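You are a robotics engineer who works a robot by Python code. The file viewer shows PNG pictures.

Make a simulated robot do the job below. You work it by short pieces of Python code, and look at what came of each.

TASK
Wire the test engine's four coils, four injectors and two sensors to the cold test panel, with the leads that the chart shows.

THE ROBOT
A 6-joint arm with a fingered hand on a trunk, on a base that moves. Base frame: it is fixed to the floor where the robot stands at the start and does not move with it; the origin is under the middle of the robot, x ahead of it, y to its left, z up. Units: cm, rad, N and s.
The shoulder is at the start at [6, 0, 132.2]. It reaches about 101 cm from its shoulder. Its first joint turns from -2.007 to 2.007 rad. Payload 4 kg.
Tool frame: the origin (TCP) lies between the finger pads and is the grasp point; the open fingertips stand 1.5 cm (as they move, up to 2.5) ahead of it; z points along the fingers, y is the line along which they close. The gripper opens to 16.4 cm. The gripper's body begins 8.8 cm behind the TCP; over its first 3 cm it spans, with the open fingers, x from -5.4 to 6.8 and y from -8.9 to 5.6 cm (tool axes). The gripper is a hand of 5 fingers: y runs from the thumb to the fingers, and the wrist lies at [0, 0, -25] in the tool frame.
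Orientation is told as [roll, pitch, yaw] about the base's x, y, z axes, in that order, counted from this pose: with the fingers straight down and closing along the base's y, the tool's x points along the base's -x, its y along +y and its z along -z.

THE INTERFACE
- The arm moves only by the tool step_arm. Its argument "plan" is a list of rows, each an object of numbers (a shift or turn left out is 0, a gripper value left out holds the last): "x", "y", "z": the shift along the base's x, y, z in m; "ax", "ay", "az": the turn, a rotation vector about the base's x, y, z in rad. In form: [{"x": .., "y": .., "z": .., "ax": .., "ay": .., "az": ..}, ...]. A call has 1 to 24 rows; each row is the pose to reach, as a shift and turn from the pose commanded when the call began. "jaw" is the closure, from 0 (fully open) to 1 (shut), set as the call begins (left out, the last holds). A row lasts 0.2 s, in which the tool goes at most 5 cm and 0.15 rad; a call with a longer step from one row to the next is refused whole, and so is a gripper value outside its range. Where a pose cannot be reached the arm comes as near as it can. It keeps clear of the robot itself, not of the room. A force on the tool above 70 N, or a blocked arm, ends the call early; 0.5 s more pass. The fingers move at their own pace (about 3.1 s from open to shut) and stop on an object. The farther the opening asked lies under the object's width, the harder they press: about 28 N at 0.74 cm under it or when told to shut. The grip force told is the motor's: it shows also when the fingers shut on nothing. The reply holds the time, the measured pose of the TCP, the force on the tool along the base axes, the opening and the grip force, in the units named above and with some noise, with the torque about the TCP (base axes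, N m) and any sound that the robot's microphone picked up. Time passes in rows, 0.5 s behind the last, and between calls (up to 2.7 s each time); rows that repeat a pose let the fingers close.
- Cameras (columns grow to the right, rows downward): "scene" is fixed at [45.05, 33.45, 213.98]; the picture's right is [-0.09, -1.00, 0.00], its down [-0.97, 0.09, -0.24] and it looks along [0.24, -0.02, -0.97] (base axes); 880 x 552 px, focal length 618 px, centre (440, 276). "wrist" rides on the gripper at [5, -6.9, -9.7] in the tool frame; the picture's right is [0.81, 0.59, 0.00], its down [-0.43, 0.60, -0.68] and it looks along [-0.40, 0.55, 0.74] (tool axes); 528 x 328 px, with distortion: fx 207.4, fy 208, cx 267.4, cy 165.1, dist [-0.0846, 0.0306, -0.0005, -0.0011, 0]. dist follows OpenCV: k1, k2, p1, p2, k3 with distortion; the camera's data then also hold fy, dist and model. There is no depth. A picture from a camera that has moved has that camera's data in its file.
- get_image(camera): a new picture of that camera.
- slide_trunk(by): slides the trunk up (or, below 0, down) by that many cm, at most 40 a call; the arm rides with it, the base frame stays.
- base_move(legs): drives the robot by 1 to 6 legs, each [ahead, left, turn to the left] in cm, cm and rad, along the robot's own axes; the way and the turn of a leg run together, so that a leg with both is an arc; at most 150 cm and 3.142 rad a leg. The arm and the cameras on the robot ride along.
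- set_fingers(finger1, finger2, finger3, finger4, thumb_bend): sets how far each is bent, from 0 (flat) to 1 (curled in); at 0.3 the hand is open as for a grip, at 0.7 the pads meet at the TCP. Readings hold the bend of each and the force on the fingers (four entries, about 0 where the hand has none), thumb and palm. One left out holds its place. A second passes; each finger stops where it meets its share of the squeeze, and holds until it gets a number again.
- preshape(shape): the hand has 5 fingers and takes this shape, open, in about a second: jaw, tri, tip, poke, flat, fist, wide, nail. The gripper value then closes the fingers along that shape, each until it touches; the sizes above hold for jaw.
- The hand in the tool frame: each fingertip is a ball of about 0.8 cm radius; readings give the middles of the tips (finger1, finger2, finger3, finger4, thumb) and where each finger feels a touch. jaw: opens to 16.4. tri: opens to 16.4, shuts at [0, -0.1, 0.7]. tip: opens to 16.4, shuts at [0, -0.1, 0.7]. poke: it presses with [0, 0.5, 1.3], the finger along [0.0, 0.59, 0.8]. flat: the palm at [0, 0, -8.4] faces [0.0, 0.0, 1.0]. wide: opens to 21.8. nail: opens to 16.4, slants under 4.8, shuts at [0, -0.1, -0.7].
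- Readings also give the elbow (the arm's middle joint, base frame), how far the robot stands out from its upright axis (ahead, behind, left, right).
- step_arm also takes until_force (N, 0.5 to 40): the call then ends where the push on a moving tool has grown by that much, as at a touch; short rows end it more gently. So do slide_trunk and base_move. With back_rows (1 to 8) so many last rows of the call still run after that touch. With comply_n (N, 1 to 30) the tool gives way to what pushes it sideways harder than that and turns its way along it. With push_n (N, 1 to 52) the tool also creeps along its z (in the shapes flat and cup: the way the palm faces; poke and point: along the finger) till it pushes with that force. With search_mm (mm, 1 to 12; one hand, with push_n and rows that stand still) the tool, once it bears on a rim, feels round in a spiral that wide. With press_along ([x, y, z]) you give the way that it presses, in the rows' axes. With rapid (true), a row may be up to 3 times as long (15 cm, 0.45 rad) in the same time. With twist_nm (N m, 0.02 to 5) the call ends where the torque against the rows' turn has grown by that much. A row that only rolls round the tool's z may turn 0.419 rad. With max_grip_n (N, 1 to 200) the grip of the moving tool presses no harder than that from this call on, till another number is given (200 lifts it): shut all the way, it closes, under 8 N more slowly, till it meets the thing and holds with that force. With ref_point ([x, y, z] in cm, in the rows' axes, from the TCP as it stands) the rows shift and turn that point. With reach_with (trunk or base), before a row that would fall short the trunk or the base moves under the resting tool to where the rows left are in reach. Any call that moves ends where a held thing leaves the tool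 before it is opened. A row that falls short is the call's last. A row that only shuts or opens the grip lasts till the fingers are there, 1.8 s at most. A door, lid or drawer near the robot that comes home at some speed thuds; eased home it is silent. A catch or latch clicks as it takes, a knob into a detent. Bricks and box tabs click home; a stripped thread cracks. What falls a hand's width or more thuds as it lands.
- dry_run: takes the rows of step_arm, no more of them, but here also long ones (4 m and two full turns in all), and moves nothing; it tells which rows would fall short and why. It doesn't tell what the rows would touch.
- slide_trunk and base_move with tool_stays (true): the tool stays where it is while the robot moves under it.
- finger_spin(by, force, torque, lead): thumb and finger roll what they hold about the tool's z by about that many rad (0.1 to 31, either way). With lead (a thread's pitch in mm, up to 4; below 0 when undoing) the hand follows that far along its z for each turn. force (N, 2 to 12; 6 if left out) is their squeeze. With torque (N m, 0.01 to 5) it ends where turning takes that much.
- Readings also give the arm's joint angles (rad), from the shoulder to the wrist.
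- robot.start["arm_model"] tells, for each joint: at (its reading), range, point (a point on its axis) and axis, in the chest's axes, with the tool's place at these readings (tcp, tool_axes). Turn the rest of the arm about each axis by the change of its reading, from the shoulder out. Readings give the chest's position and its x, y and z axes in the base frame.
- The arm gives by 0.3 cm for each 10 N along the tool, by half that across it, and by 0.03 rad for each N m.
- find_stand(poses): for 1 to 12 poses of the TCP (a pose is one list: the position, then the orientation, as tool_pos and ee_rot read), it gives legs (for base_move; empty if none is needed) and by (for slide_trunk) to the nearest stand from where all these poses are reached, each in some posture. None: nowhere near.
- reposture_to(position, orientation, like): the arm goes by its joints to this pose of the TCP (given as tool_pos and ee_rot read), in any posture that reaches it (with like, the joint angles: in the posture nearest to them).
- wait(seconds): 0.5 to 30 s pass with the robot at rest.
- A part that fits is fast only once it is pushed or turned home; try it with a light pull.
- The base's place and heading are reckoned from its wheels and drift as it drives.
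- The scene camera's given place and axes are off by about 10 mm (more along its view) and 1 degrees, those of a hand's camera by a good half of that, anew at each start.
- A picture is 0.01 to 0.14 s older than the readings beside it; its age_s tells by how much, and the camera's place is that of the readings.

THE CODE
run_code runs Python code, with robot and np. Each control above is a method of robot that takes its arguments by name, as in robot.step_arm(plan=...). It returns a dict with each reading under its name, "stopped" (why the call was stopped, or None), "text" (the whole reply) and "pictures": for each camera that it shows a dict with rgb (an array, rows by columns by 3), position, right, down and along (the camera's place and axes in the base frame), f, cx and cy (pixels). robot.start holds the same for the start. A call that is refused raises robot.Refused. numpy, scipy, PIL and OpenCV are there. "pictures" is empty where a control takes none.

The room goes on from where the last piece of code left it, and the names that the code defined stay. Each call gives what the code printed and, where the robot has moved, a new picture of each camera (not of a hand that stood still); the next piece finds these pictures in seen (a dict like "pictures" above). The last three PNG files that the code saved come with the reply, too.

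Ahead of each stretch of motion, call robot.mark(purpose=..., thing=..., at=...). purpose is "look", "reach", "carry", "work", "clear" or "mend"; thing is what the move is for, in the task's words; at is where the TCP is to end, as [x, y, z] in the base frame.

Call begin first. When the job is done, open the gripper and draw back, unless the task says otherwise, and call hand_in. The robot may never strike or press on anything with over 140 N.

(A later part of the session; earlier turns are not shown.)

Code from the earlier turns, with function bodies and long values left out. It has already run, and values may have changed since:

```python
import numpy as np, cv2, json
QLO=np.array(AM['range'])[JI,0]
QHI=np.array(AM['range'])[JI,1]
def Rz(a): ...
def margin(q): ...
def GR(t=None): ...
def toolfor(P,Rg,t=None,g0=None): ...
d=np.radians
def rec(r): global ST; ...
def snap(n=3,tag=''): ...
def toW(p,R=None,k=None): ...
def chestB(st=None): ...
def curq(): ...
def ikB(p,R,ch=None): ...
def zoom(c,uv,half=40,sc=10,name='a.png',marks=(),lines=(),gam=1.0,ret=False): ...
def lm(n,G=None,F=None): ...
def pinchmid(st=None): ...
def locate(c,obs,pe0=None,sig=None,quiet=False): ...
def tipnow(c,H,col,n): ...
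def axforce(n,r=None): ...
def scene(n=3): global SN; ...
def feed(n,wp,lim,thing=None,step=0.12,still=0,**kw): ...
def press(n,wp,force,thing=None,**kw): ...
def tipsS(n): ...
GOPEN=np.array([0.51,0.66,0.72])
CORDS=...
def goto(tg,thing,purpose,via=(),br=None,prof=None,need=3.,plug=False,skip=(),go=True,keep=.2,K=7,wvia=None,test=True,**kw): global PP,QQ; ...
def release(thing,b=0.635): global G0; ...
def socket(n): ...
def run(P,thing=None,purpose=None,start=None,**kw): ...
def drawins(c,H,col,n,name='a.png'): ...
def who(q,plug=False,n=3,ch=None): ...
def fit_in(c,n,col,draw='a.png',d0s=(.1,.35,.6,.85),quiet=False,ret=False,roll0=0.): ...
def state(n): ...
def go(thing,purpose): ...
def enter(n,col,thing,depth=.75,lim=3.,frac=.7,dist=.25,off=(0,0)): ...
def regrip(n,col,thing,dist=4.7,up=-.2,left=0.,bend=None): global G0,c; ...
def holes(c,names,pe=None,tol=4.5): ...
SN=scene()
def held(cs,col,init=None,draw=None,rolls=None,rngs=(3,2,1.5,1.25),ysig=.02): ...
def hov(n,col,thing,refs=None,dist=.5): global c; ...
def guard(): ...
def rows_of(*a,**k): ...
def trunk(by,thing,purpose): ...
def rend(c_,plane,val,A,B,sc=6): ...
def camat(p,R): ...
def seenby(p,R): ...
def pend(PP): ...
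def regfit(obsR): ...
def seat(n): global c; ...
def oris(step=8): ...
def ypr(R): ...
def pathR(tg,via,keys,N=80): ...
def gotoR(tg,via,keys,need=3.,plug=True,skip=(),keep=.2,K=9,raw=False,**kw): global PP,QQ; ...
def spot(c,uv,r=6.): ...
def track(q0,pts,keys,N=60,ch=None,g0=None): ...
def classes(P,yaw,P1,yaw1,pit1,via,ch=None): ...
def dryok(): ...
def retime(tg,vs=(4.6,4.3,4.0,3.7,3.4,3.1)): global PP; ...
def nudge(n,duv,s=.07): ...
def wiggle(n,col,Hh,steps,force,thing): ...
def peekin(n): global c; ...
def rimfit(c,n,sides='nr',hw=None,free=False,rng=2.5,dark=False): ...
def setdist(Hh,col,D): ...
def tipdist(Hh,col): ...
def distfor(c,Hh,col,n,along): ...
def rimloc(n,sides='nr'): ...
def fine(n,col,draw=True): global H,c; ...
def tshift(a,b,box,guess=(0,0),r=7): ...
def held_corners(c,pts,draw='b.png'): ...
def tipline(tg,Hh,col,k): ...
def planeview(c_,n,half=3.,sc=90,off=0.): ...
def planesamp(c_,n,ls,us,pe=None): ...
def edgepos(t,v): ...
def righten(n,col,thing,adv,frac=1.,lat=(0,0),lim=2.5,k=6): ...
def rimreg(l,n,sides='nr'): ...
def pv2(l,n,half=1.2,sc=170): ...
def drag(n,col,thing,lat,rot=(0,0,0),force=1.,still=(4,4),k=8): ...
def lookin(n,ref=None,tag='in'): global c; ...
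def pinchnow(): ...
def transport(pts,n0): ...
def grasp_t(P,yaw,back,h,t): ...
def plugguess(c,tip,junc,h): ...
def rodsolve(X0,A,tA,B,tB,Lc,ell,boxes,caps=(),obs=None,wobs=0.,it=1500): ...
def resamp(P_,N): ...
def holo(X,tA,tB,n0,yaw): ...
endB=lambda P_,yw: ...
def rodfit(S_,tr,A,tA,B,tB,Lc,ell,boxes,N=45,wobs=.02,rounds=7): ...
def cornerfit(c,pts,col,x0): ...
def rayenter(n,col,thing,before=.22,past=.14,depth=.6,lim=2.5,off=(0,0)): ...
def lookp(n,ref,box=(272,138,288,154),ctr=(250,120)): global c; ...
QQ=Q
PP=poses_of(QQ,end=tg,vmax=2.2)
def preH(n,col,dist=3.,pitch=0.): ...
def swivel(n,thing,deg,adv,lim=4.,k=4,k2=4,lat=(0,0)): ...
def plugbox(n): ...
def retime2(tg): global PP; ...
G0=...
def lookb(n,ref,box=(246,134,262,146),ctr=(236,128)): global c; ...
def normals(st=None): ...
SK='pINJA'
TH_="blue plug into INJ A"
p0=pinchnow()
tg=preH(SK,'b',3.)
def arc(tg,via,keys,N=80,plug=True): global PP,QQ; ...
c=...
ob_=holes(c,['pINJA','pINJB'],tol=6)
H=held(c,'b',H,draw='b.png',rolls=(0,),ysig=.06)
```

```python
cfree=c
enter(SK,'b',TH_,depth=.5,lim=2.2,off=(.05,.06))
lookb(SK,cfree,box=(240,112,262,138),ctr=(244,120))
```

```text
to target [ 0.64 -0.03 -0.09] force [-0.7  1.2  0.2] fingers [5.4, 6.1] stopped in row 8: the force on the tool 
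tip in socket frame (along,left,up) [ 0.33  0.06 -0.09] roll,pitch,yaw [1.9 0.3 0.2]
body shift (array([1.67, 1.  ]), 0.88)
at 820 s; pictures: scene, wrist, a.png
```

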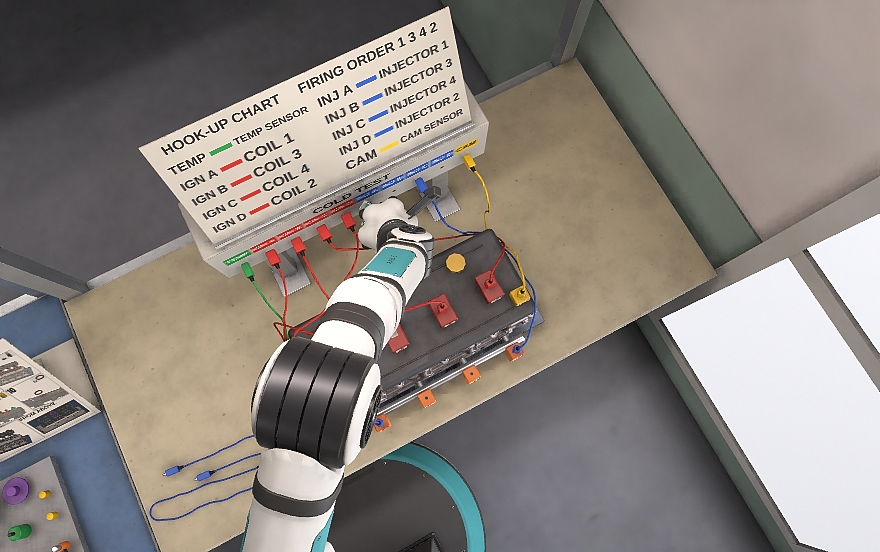

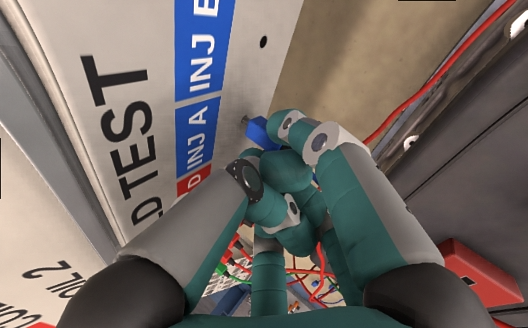

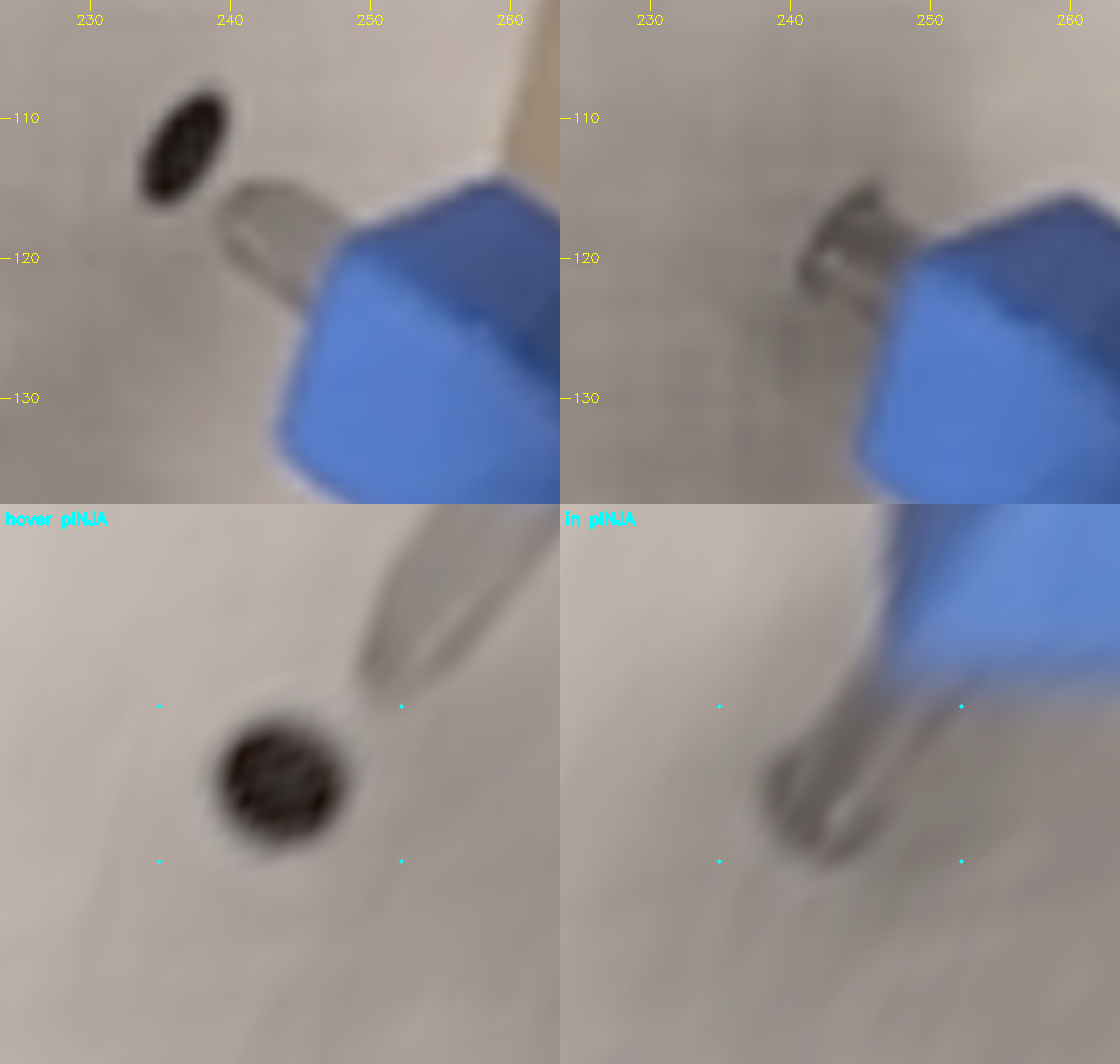

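```python
r=feed(SK,[(.65,0,.05)],4.8,TH_,step=.1)
lookb(SK,cfree,box=(240,112,262,138),ctr=(246,122));x=fit_in(c,SK,'b',draw='b.png',d0s=(.15,.3,.45));state(SK);print(normals())
```

```text
moved [0.13 0.05 0.05] force [-1.2 -0.   0.1] fingers 5.8 5.9 ['stopped in row 7: the force on the tool changed by as much as was asked; the commanded pos']
tip in socket frame (along,left,up) [ 0.51  0.1  -0.04] roll,pitch,yaw [1.9 0.2 0.2]
body shift (array([2.83, 1.5 ]), 0.85)
in pINJA depth 0.26 roll,pitch,yaw [1.3 1.4 1.2] off [0.03 0.02] pinch on plug [-0.97 -0.01  0.59] score 39
touch [[-3.0, -0.7, 0.73], [-2.95, 0.58, 0.68]] hand centre [-2.98 -0.17  0.51]
([[-0.02, 0.66, 0.09], [0.12, -0.65, 0.03]], np.float64(2.6))
at 822 s; pictures: scene, wrist, a.png, b.png
```

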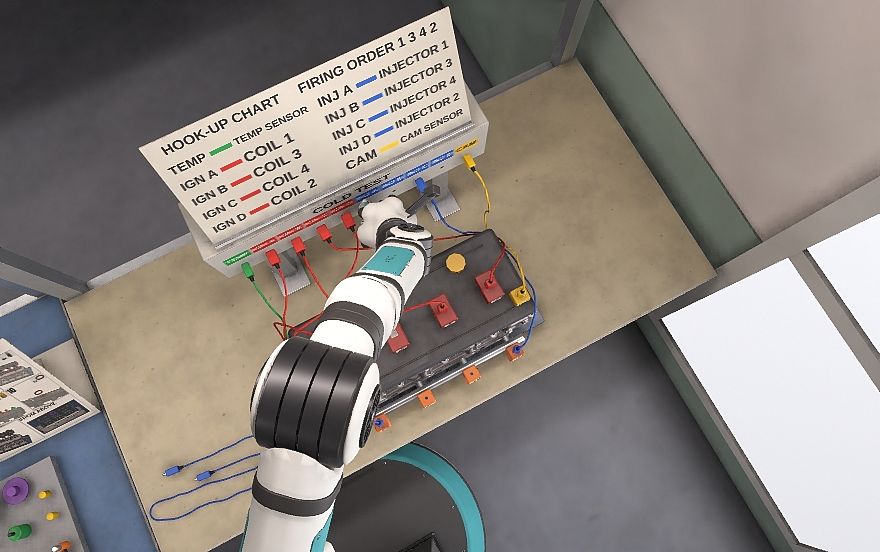

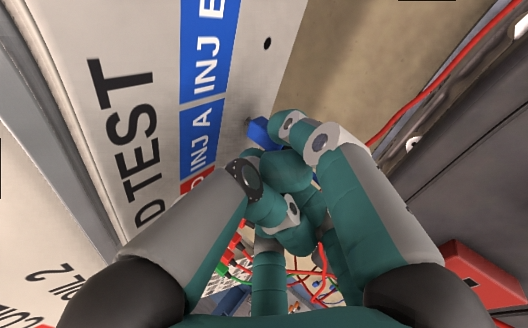

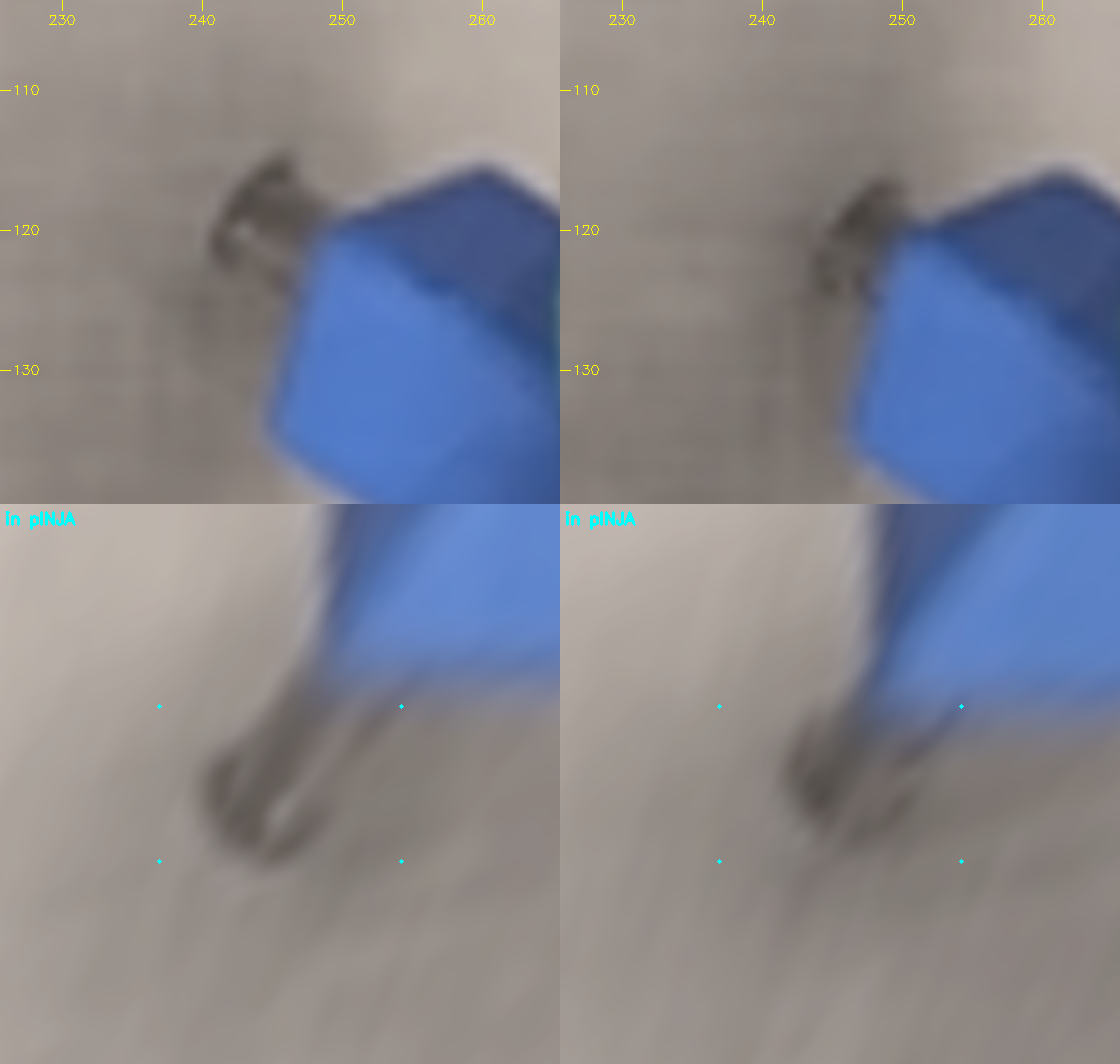

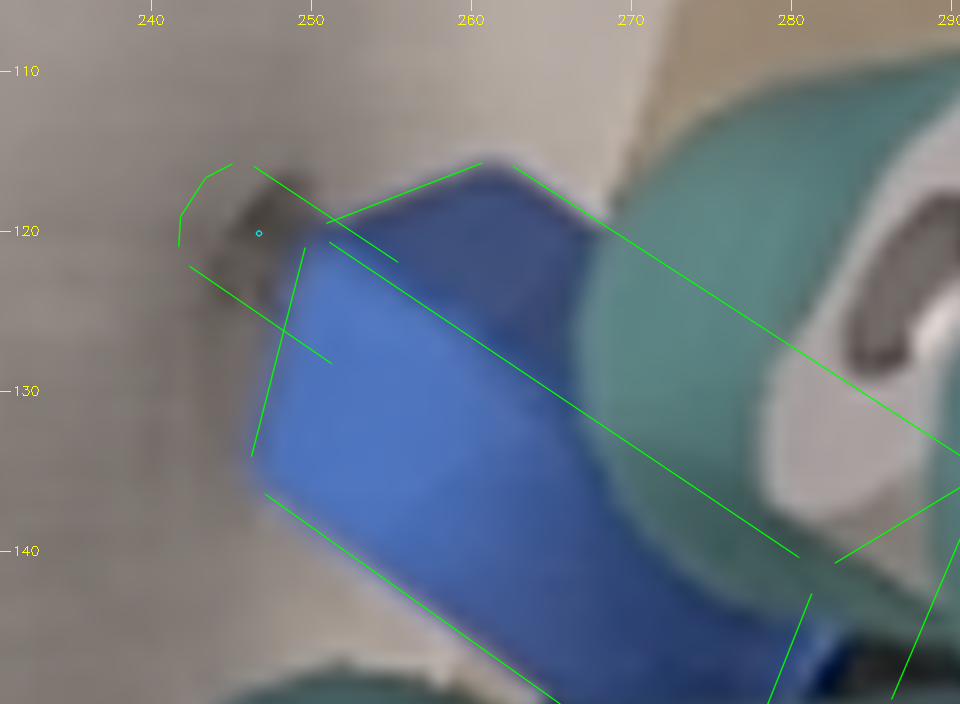

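```python
r=feed(SK,[(.75,0,0.)],6.5,TH_,step=.11)
lookb(SK,cfree,box=(240,112,262,138),ctr=(250,124));x=fit_in(c,SK,'b',draw='b.png',d0s=(.15,.3,.45));state(SK);print(normals())
```

```text
moved [ 0.76 -0.    0.  ] force [-4.2  0.3  0.7] fingers 5.8 6.4 []
tip in socket frame (along,left,up) [ 1.28  0.1  -0.01] roll,pitch,yaw [ 1.8 -0.   0. ]
body shift (array([7., 6.]), 0.68)
in pINJA depth 0.37 roll,pitch,yaw [0.6 2.9 2.4] off [ 0. -0.] pinch on plug [-0.36  0.06  0.53] score 28
touch [[-2.29, -0.8, 0.64], [-2.23, 0.73, 0.63]] hand centre [-2.21 -0.16  0.53]
([[-0.08, 0.55, -0.02], [0.07, -0.52, -0.04]], np.float64(2.6))
at 824 s; pictures: scene, wrist, a.png, b.png
```

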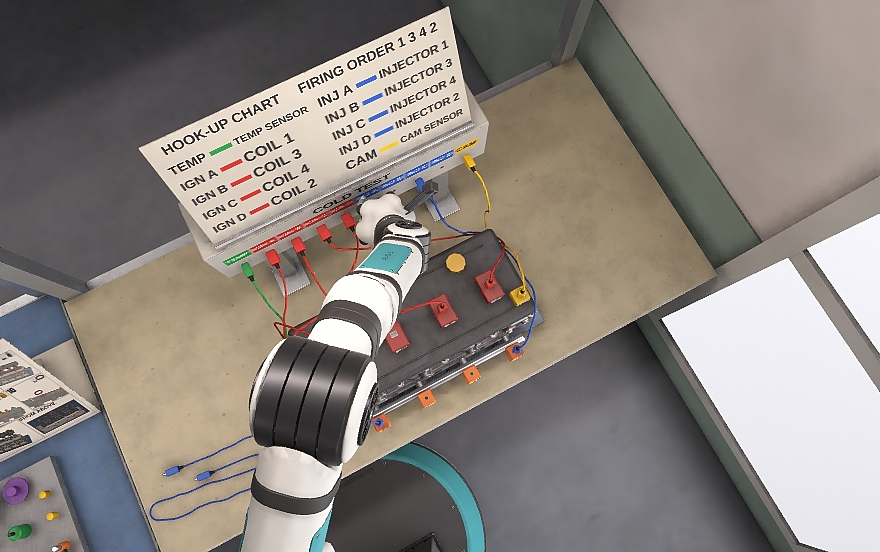

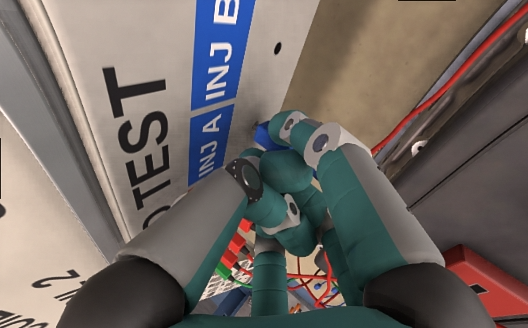

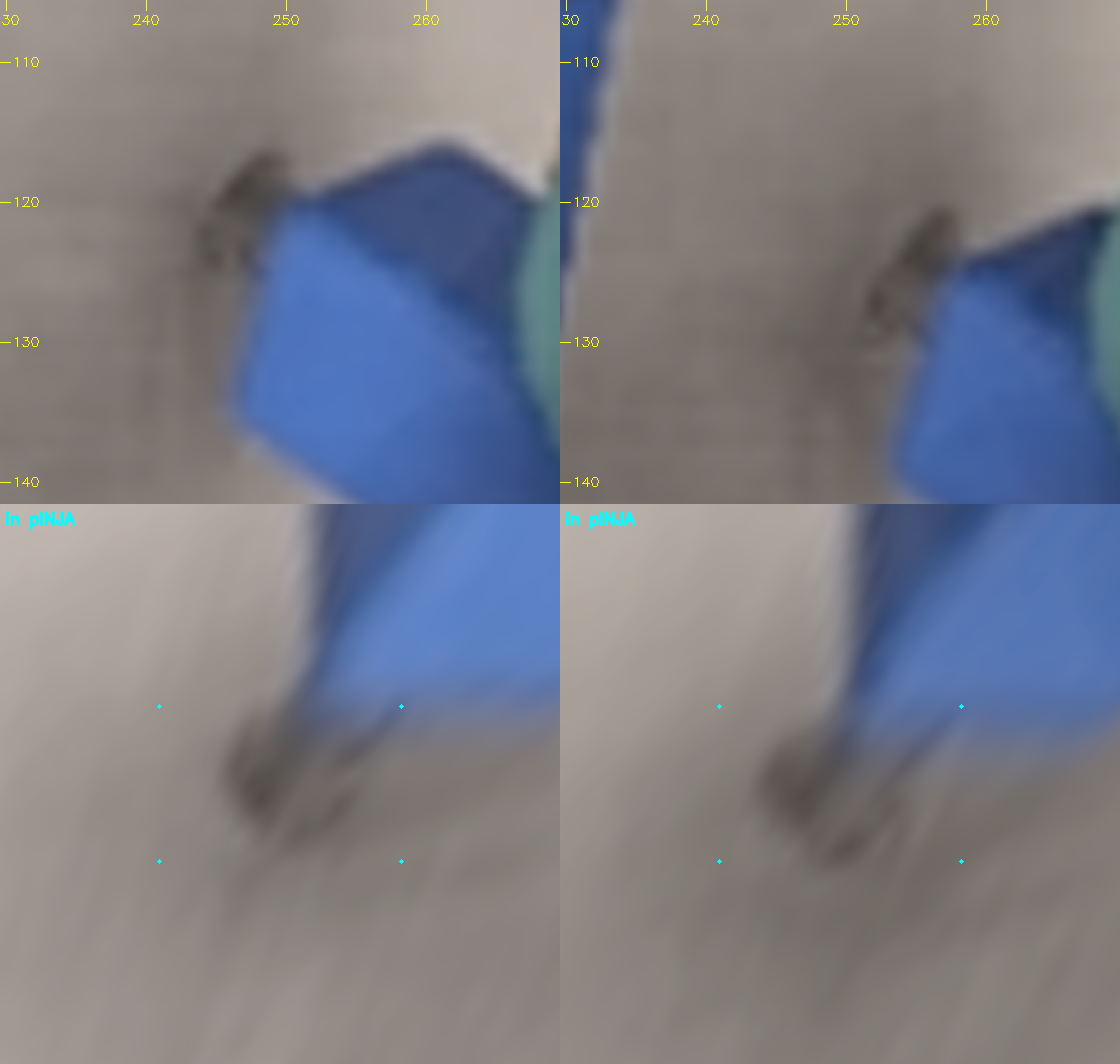

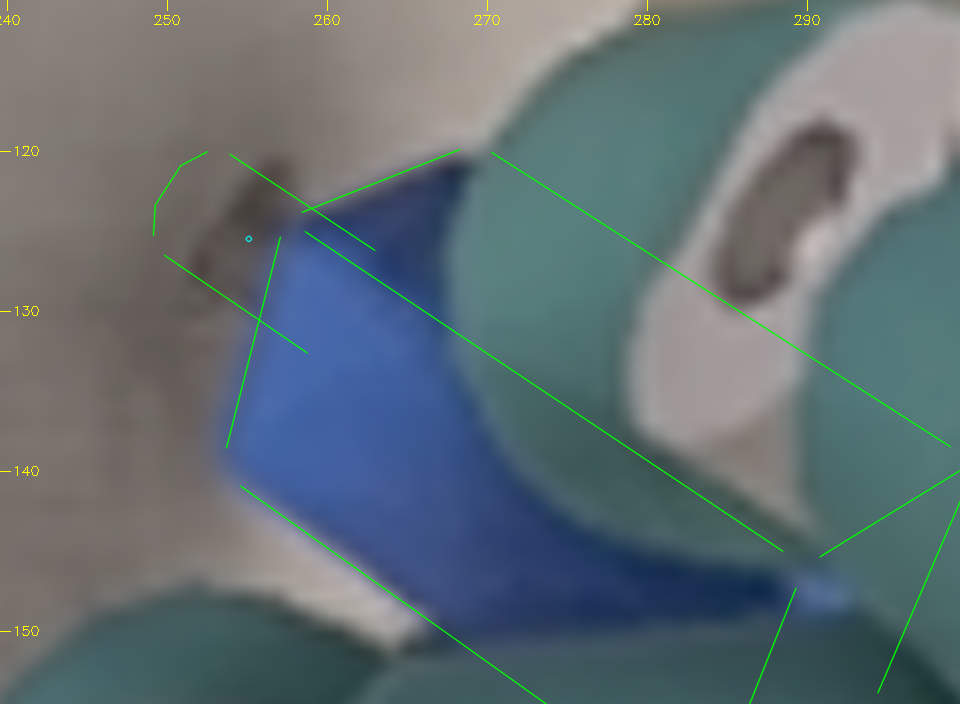

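```python
q=regrip(SK,'b',TH_,dist=4.55,up=-.2,left=-.1)
x=fit_in(c,SK,'b',draw='b.png',d0s=(.15,.3,.45));print(ST['finger forces'],ST['bend'])
```

```text
tips f1,f3,f2 (along,left,up) [[-4.39, -2.28, -0.18], [-4.33, 1.91, -0.27], [-4.05, 0.07, 2.25]]
behind pINJA depth 0.54 roll,pitch,yaw [ 3.2 -5.2 -4.4] off [-0.01 -0.02] pinch on plug [-2.6  -0.52  0.21] score 66
[0.1, 0.1, 0.0, 0.1, 0.0, 0.0] [0.63, 0.82, 0.63, 0.89, 1.0]
at 826 s; pictures: scene, wrist, b.png
```

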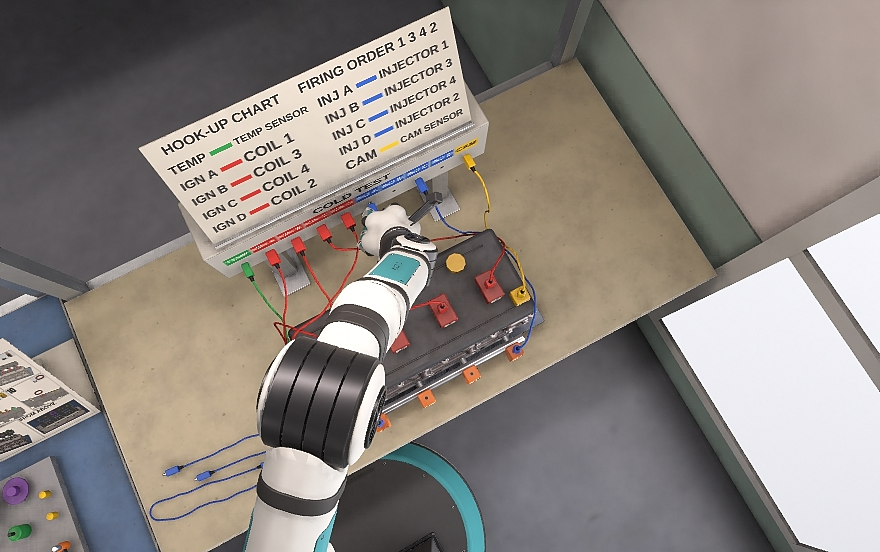

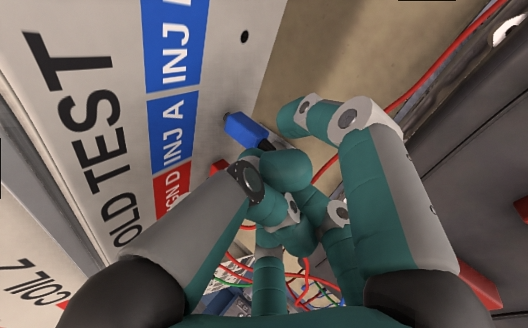

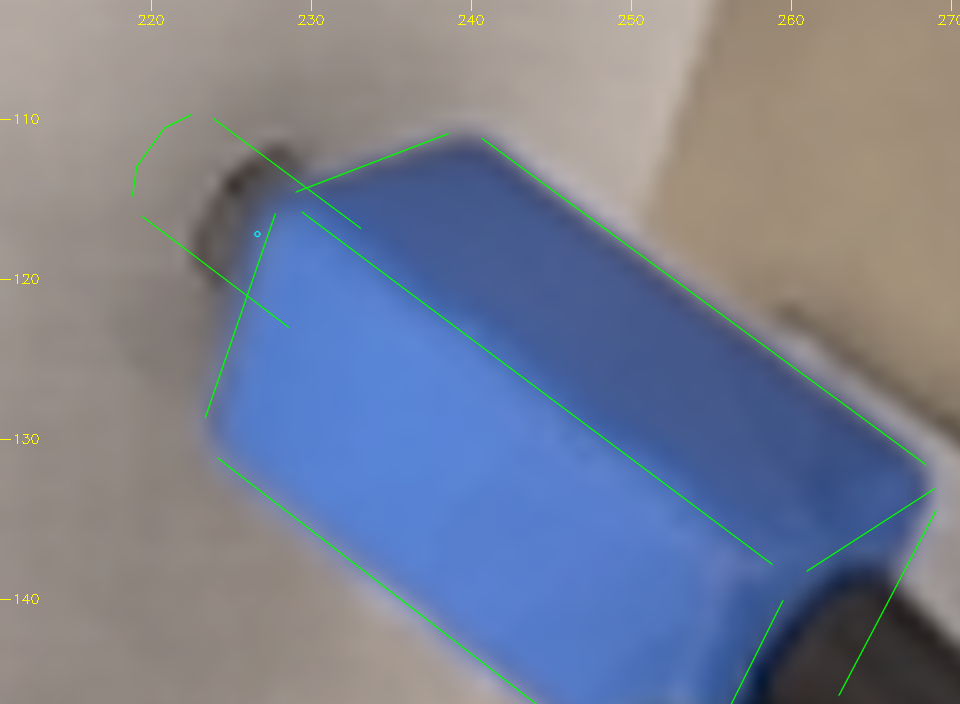

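```python
r=rec(robot.set_fingers(finger1=.70,finger3=.70));q=tipsS(SK);print(r['finger forces'][0:3:2])
m=q[:2].mean(0);l=float(np.clip(-.1-m[1],-.25,.25))
r=feed(SK,[(.12,l,.1),(.45,l,.15),(1.6,l,.22)],16,TH_,step=.15);ok='snap' in r['text'];print(ok);seat(SK);q=tipsS(SK)
x=fit_in(c,SK,'b',draw='a.png',d0s=(.5,.7,.9))
```

```text
tips f1,f3,f2 (along,left,up) [[-3.96, -1.22, -0.15], [-4.02, 0.64, -0.08], [-4.12, 0.09, 2.21]]
[3.0, 2.1]
moved [0.72 0.24 0.17] force [-17.3  -0.2  -1. ] fingers 11.1 10.4 []
False
tips f1,f3,f2 (along,left,up) [[-3.3, -0.95, 0.22], [-3.32, 0.9, 0.25], [-3.29, 0.21, 2.52]]
home pINJA depth 0.77 roll,pitch,yaw [ 3.3  1.  -2.2] off [0.04 0.03] pinch on plug [-1.62 -0.21  0.14] score 50
at 830 s; pictures: scene, wrist, b.png, a.png
```

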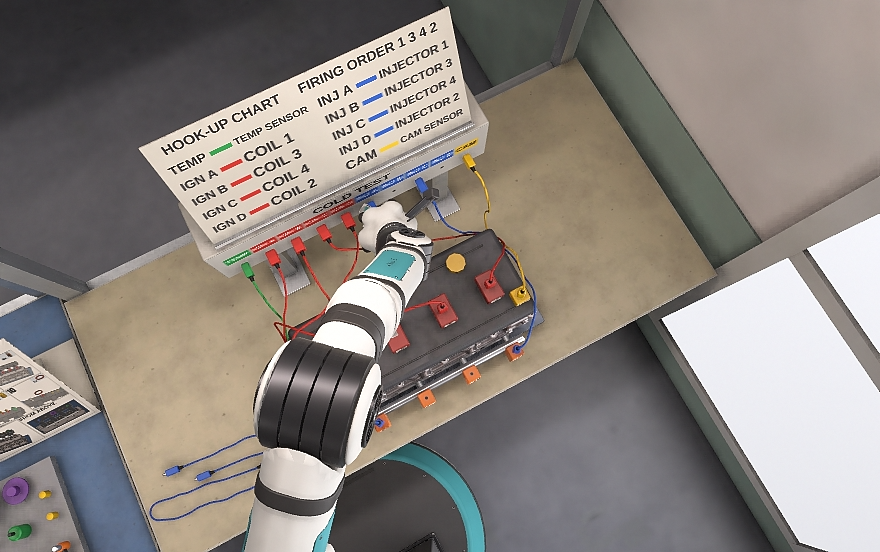

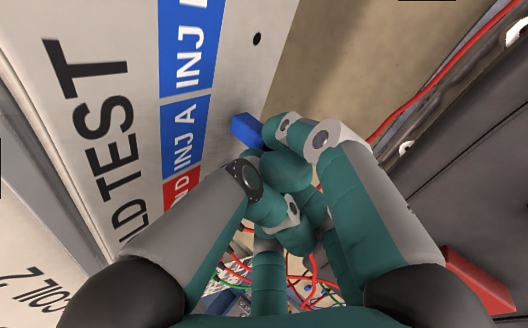

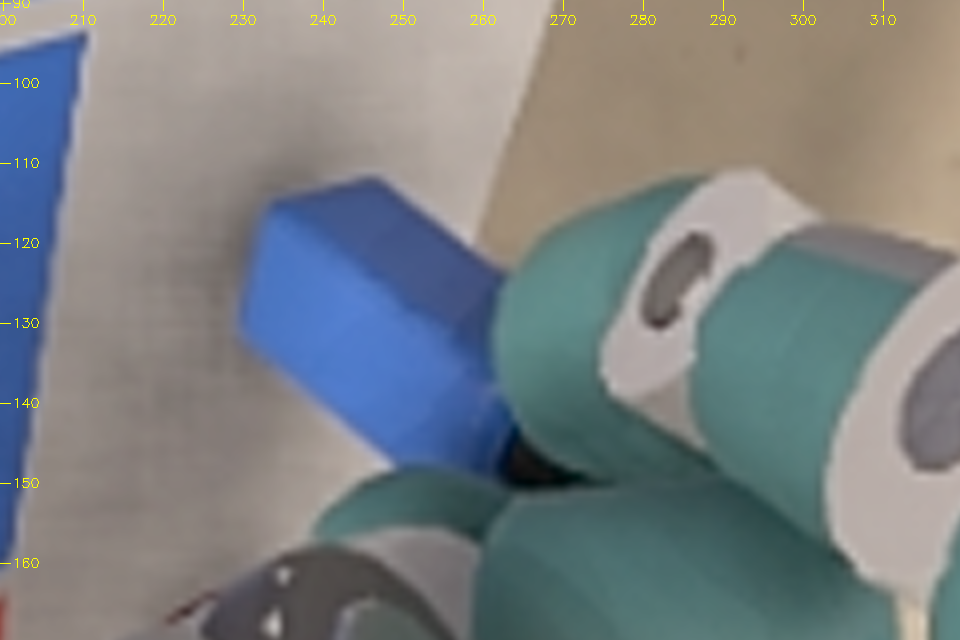

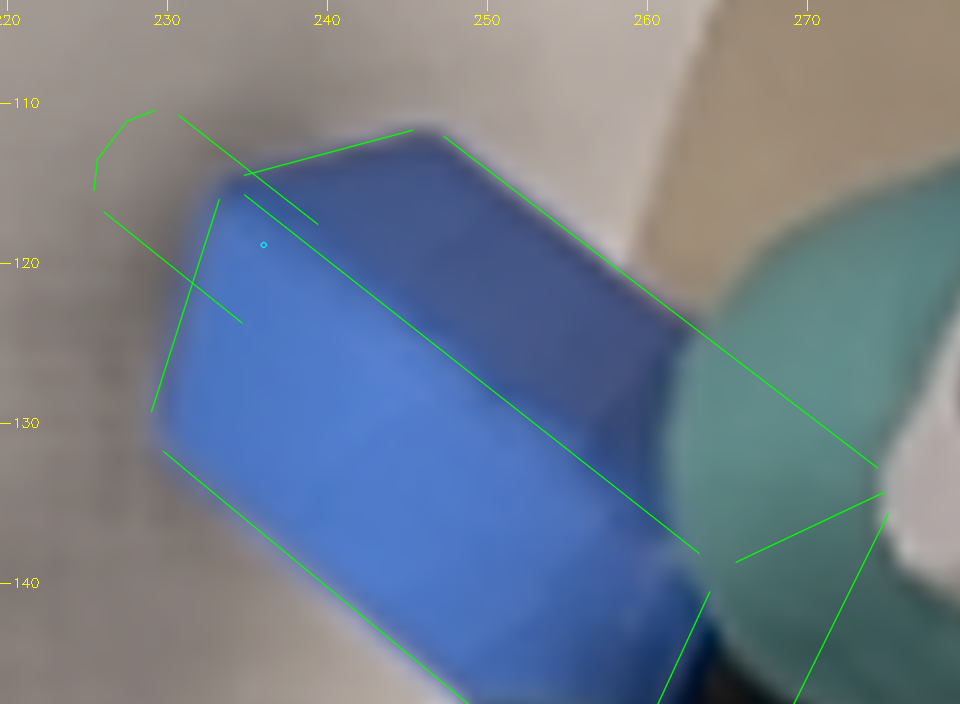

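```python
r=press(SK,[(0,-.05,-.02),(0,-.1,-.04),(0,-.14,-.06)]+[(0,-.14,-.06)]*4,20,TH_);ok='snap' in r['text'];print(ok);seat(SK);q=tipsS(SK)
x=fit_in(c,SK,'b',draw='a.png',d0s=(.5,.7,.9))
```

```text
moved [ 0.32  0.15 -0.13] force [-20.2   3.2   0.4] fingers 10.9 14.6 ['mean force: [-18.7, -5.45, 0.71]', 'heard: snap']
True
tips f1,f3,f2 (along,left,up) [[-3.16, -0.77, -0.26], [-3.11, 0.98, -0.06], [-3.09, 0.53, 2.29]]
home pINJA depth 0.91 roll,pitch,yaw [10.  -3.5 -1.5] off [0.07 0.05] pinch on plug [-1.52 -0.09 -0.  ] score 52
at 832 s; pictures: scene, wrist, b.png, a.png
```

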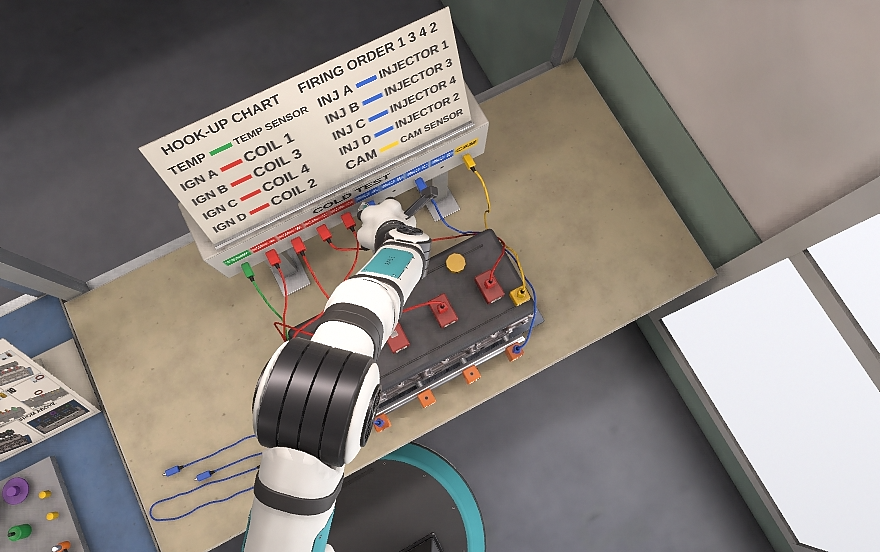

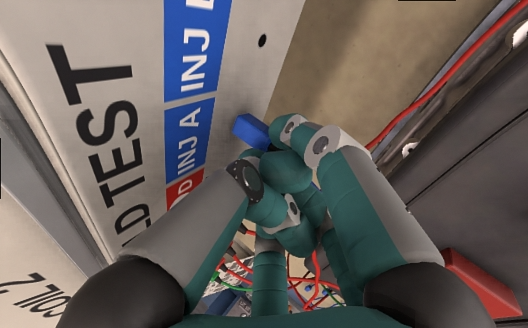

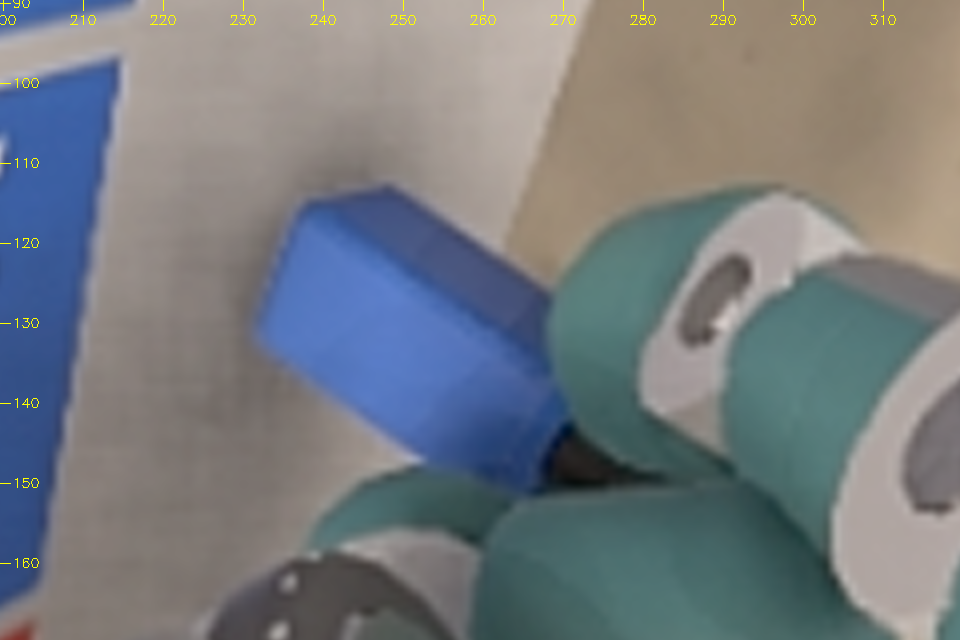

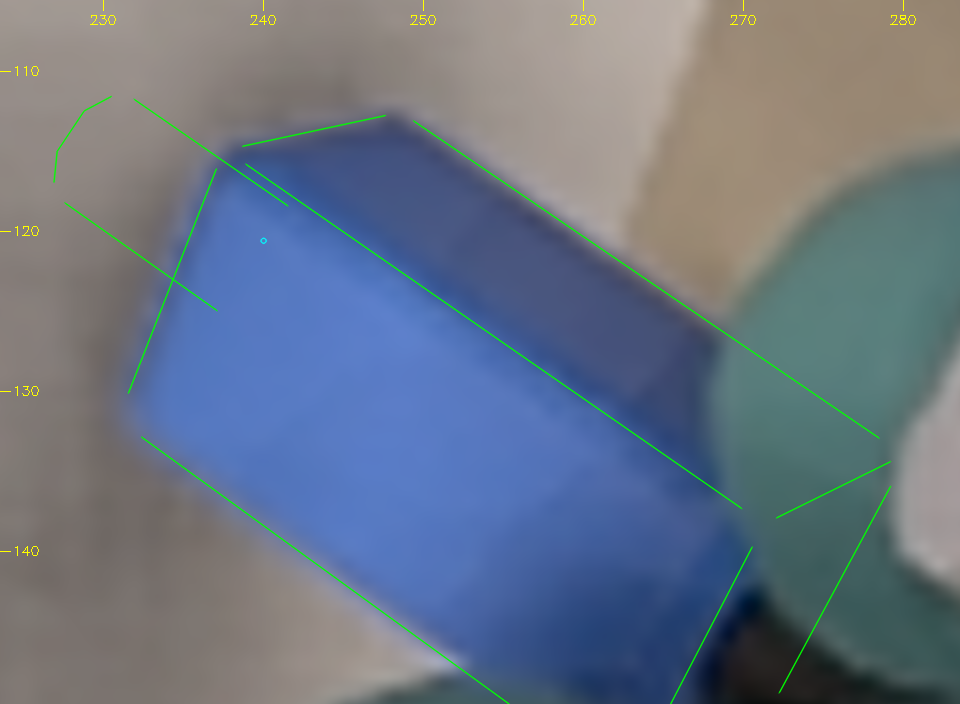

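```python
release(TH_,.62);ch=chestB()
CORDS['I1']=np.array([lm('i1')+[0,0,2.8],lm('i1')+[.5,1,7],[64,29,95],[69,32,96],[76,30,100],[80,22,101],[85,10,101],[91,6.5,104],[97,6.1,105]],float)
for yw in (120,134,150,180):
  for t in (12,18,24,30,37):
    o=[q for q in ikB(*toolfor(np.array([67.2,42.1,75.2]),Rz(d(yw)),d(t),g0=GOPEN),ch) if margin(q)>.03]
    print(yw,t,[(q.round(2).tolist(),round(margin(q),2)) for q in o],o and [w for w in who(o[0],n=4) if w[1] not in('table','C2')][:2])
```

```text
fingers [0.0, 0.0, 0.0, 0.0, 0.1, 0.0] []
120 12 [([0.22, 1.57, 1.75, 1.82, 0.16, -0.36], 0.82), ([0.22, 1.57, 1.75, -1.32, -0.16, 2.78], 0.22)] [(2.5, 'I1', 26), (2.6, 'plate', 5)]
120 18 [([0.28, 1.59, 1.69, 1.18, 0.24, 0.22], 0.88), ([0.28, 1.59, 1.69, -1.96, -0.24, -2.93], 0.08)] [(0.2, 'I1', 26), (0.8, 'tplug', 26)]
120 24 [([0.33, 1.61, 1.61, 0.89, 0.36, 0.46], 0.95), ([0.33, 1.61, 1.61, -2.26, -0.36, -2.68], 0.33)] [(-2.2, 'I1', 26), (-1.1, 'tplug', 26)]
120 30 [([0.37, 1.65, 1.53, 0.73, 0.5, 0.58], 0.92), ([0.37, 1.65, 1.53, -2.41, -0.5, -2.56], 0.44)] [(-4.3, 'I1', 26), (-2.1, 'G', 26)]
120 37 [([0.41, 1.7, 1.41, 0.63, 0.67, 0.65], 0.75), ([0.41, 1.7, 1.41, -2.51, -0.67, -2.49], 0.35)] [(-4.0, 'G', 26), (-3.3, 'engine', 25)]
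134 12 [([0.19, 1.57, 1.73, 1.5, 0.12, -0.25], 0.84), ([0.19, 1.57, 1.73, -1.64, -0.12, 2.89], 0.12)] [(2.0, 'plate', 5), (3.0, 'I1', 26)]
134 18 [([0.24, 1.59, 1.66, 0.83, 0.23, 0.37], 0.91), ([0.24, 1.59, 1.66, -2.31, -0.23, -2.77], 0.23)] [(1.1, 'I1', 26), (1.9, 'plate', 5)]
134 24 [([0.27, 1.61, 1.58, 0.61, 0.38, 0.56], 0.99), ([0.27, 1.61, 1.58, -2.53, -0.38, -2.58], 0.33)] [(-0.7, 'I1', 26), (0.8, 'temp', 26)]
134 30 [([0.31, 1.65, 1.48, 0.5, 0.53, 0.64], 0.88), ([0.31, 1.65, 1.48, -2.64, -0.53, -2.51], 0.23)] [(-1.8, 'I1', 26), (-1.2, 'G', 26)]
134 37 [([0.34, 1.71, 1.35, 0.44, 0.71, 0.68], 0.7), ([0.34, 1.71, 1.35, -2.7, -0.71, -2.46], 0.16)] [(-3.0, 'G', 26), (-2.6, 'engine', 26)]
150 12 [([0.16, 1.57, 1.71, 1.01, 0.09, -0.01], 0.85)] [(1.6, 'plate', 5), (3.0, 'engine', 6)]
150 18 [([0.19, 1.59, 1.64, 0.47, 0.24, 0.51], 0.93), ([0.19, 1.59, 1.64, -2.67, -0.24, -2.64], 0.19)] [(1.5, 'plate', 5), (2.7, 'I1', 26)]
150 24 [([0.21, 1.62, 1.55, 0.34, 0.4, 0.61], 1.02), ([0.21, 1.62, 1.55, -2.8, -0.4, -2.53], 0.07)] [(1.3, 'plate', 5), (1.7, 'I1', 26)]
150 30 [([0.23, 1.66, 1.44, 0.29, 0.56, 0.65], 0.85)] [(0.5, 'engine', 26), (0.9, 'G', 26)]
150 37 [([0.25, 1.72, 1.3, 0.25, 0.76, 0.68], 0.65)] [(-1.6, 'engine', 26), (-0.8, 'C1', 26)]
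180 12 [([0.09, 1.57, 1.71, -0.23, 0.07, 0.78], 0.86)] [(1.5, 'plate', 5), (3.3, 'engine', 6)]
180 18 [([0.08, 1.59, 1.62, -0.09, 0.24, 0.65], 0.94)] [(1.4, 'plate', 5), (3.3, 'engine', 6)]
180 24 [([0.08, 1.62, 1.53, -0.07, 0.41, 0.63], 1.0)] [(1.4, 'plate', 5), (3.3, 'engine', 6)]
180 30 [([0.08, 1.66, 1.42, -0.06, 0.59, 0.62], 0.83)] [(1.3, 'plate', 5), (3.3, 'engine', 6)]
180 37 [([0.07, 1.73, 1.27, -0.05, 0.79, 0.62], 0.63)] [(1.3, 'plate', 5), (3.3, 'engine', 6)]
at 833 s; pictures: scene, wrist
```

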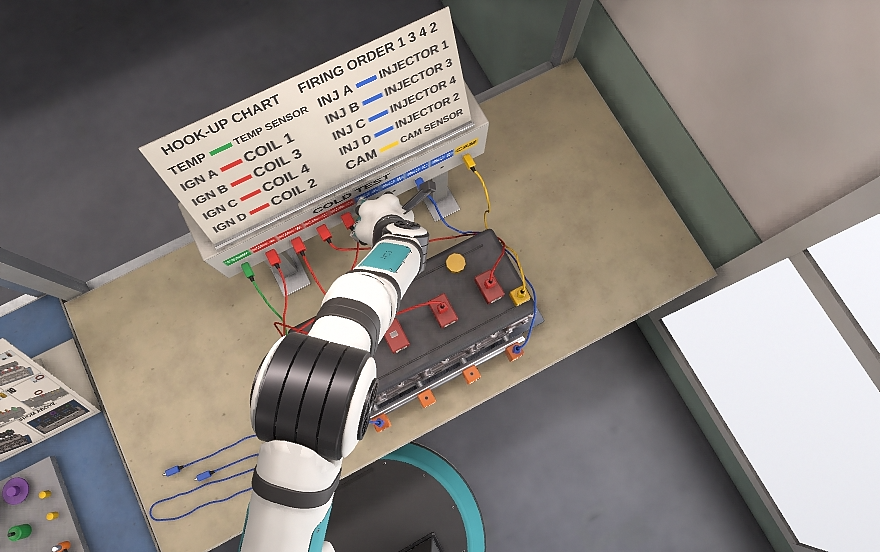

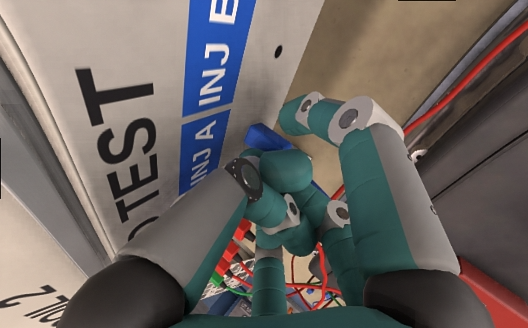

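```python
WHAT="red plug for coil 2";S_,Rs=socket('pINJA');p0=pinchnow()
tg=toolfor(np.array([70.,42.5,84.]),Rz(d(160)),d(22));print([q.round(2) for q in ikB(*tg)])
goto(tg,WHAT,"reach",via=[p0+Rs@[-2.5,0,3.5],np.array([86,16,115.]),np.array([79,36,114.]),np.array([71,45,98.])],br=0,test=False,prof=[(.15,.02),(.8,.97)])
print(who(QQ[-1]));ok=retime2(tg)
```

```text
[array([0.14, 1.36, 1.75, 0.21, 0.41, 0.65]), array([ 0.14,  1.36,  1.75, -2.94, -0.41, -2.5 ])]
min clear 0.89 at 0 (sphere 4), margin 0.39, min|j6| 0.01, rows 27
[95, 6, 105]:0.9 [92, 7, 111]:2.5 [88, 15, 115]:5.2 [83, 23, 115]:8.6 [79, 33, 113]:10.2 [76, 40, 111]:11.4 [72, 44, 102]:9.6 [71, 45, 93]:5.0 [70, 43, 84]:3.1
[ 0.75  1.07  1.53 -1.65 -0.42 -1.48] -> [0.14 1.36 1.75 0.21 0.41 0.65] turn [3.52, 2.8]
[(3.1, 'engine', 6), (4.7, 'G', 20), (4.7, 'I1', 20)]
0.955 29 min|j6| at rows 0.019 every row is in reach
at 833 s; pictures: scene, wrist
```

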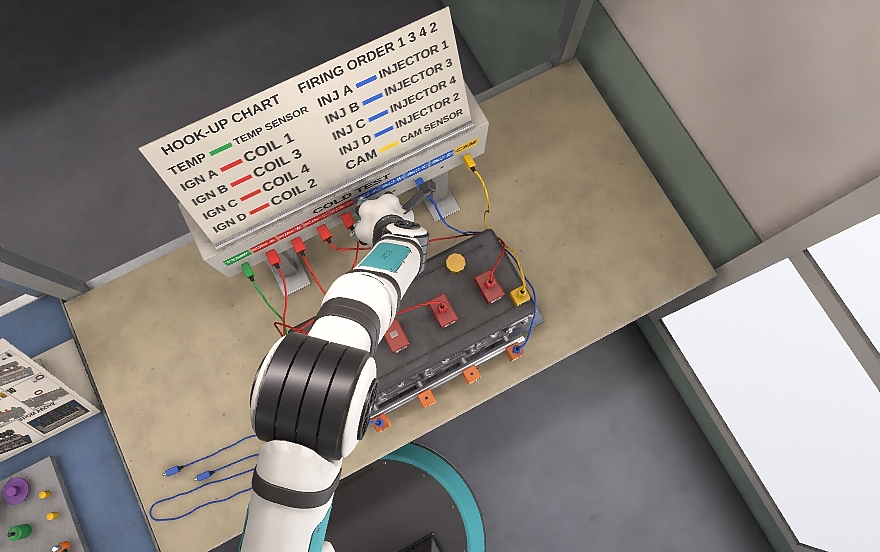

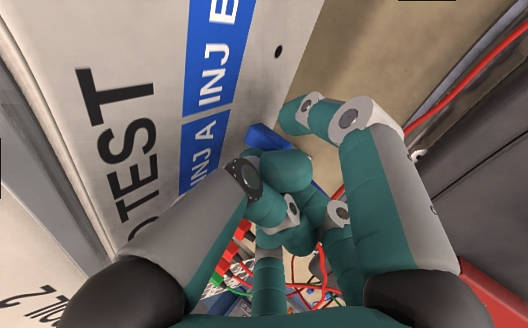

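```python
zs=[(p+R@G0)[2] for p,R in PP];k=max(i for i,z in enumerate(zs) if z>96)+1;print(k,len(PP),(PP[k-1][0]+PP[k-1][1]@G0).round(1))
robot.mark(purpose="reach",thing=WHAT,at=[float(v) for v in toW(PP[-1][0])])
r=run(PP[:k]);print(curq().round(2))
c=snap(4,'way to B');scene();zoom(c,(290,130),(150,110),4,'a.png',gam=.8);zoom(SN,(330,370),(110,110),4,'b.png')
```

```text
23 29 [71.5 45.1 98.2]
[-0.09  1.    1.95 -0.23  0.65  0.62]
at 838 s; pictures: scene, wrist, a.png, b.png
```

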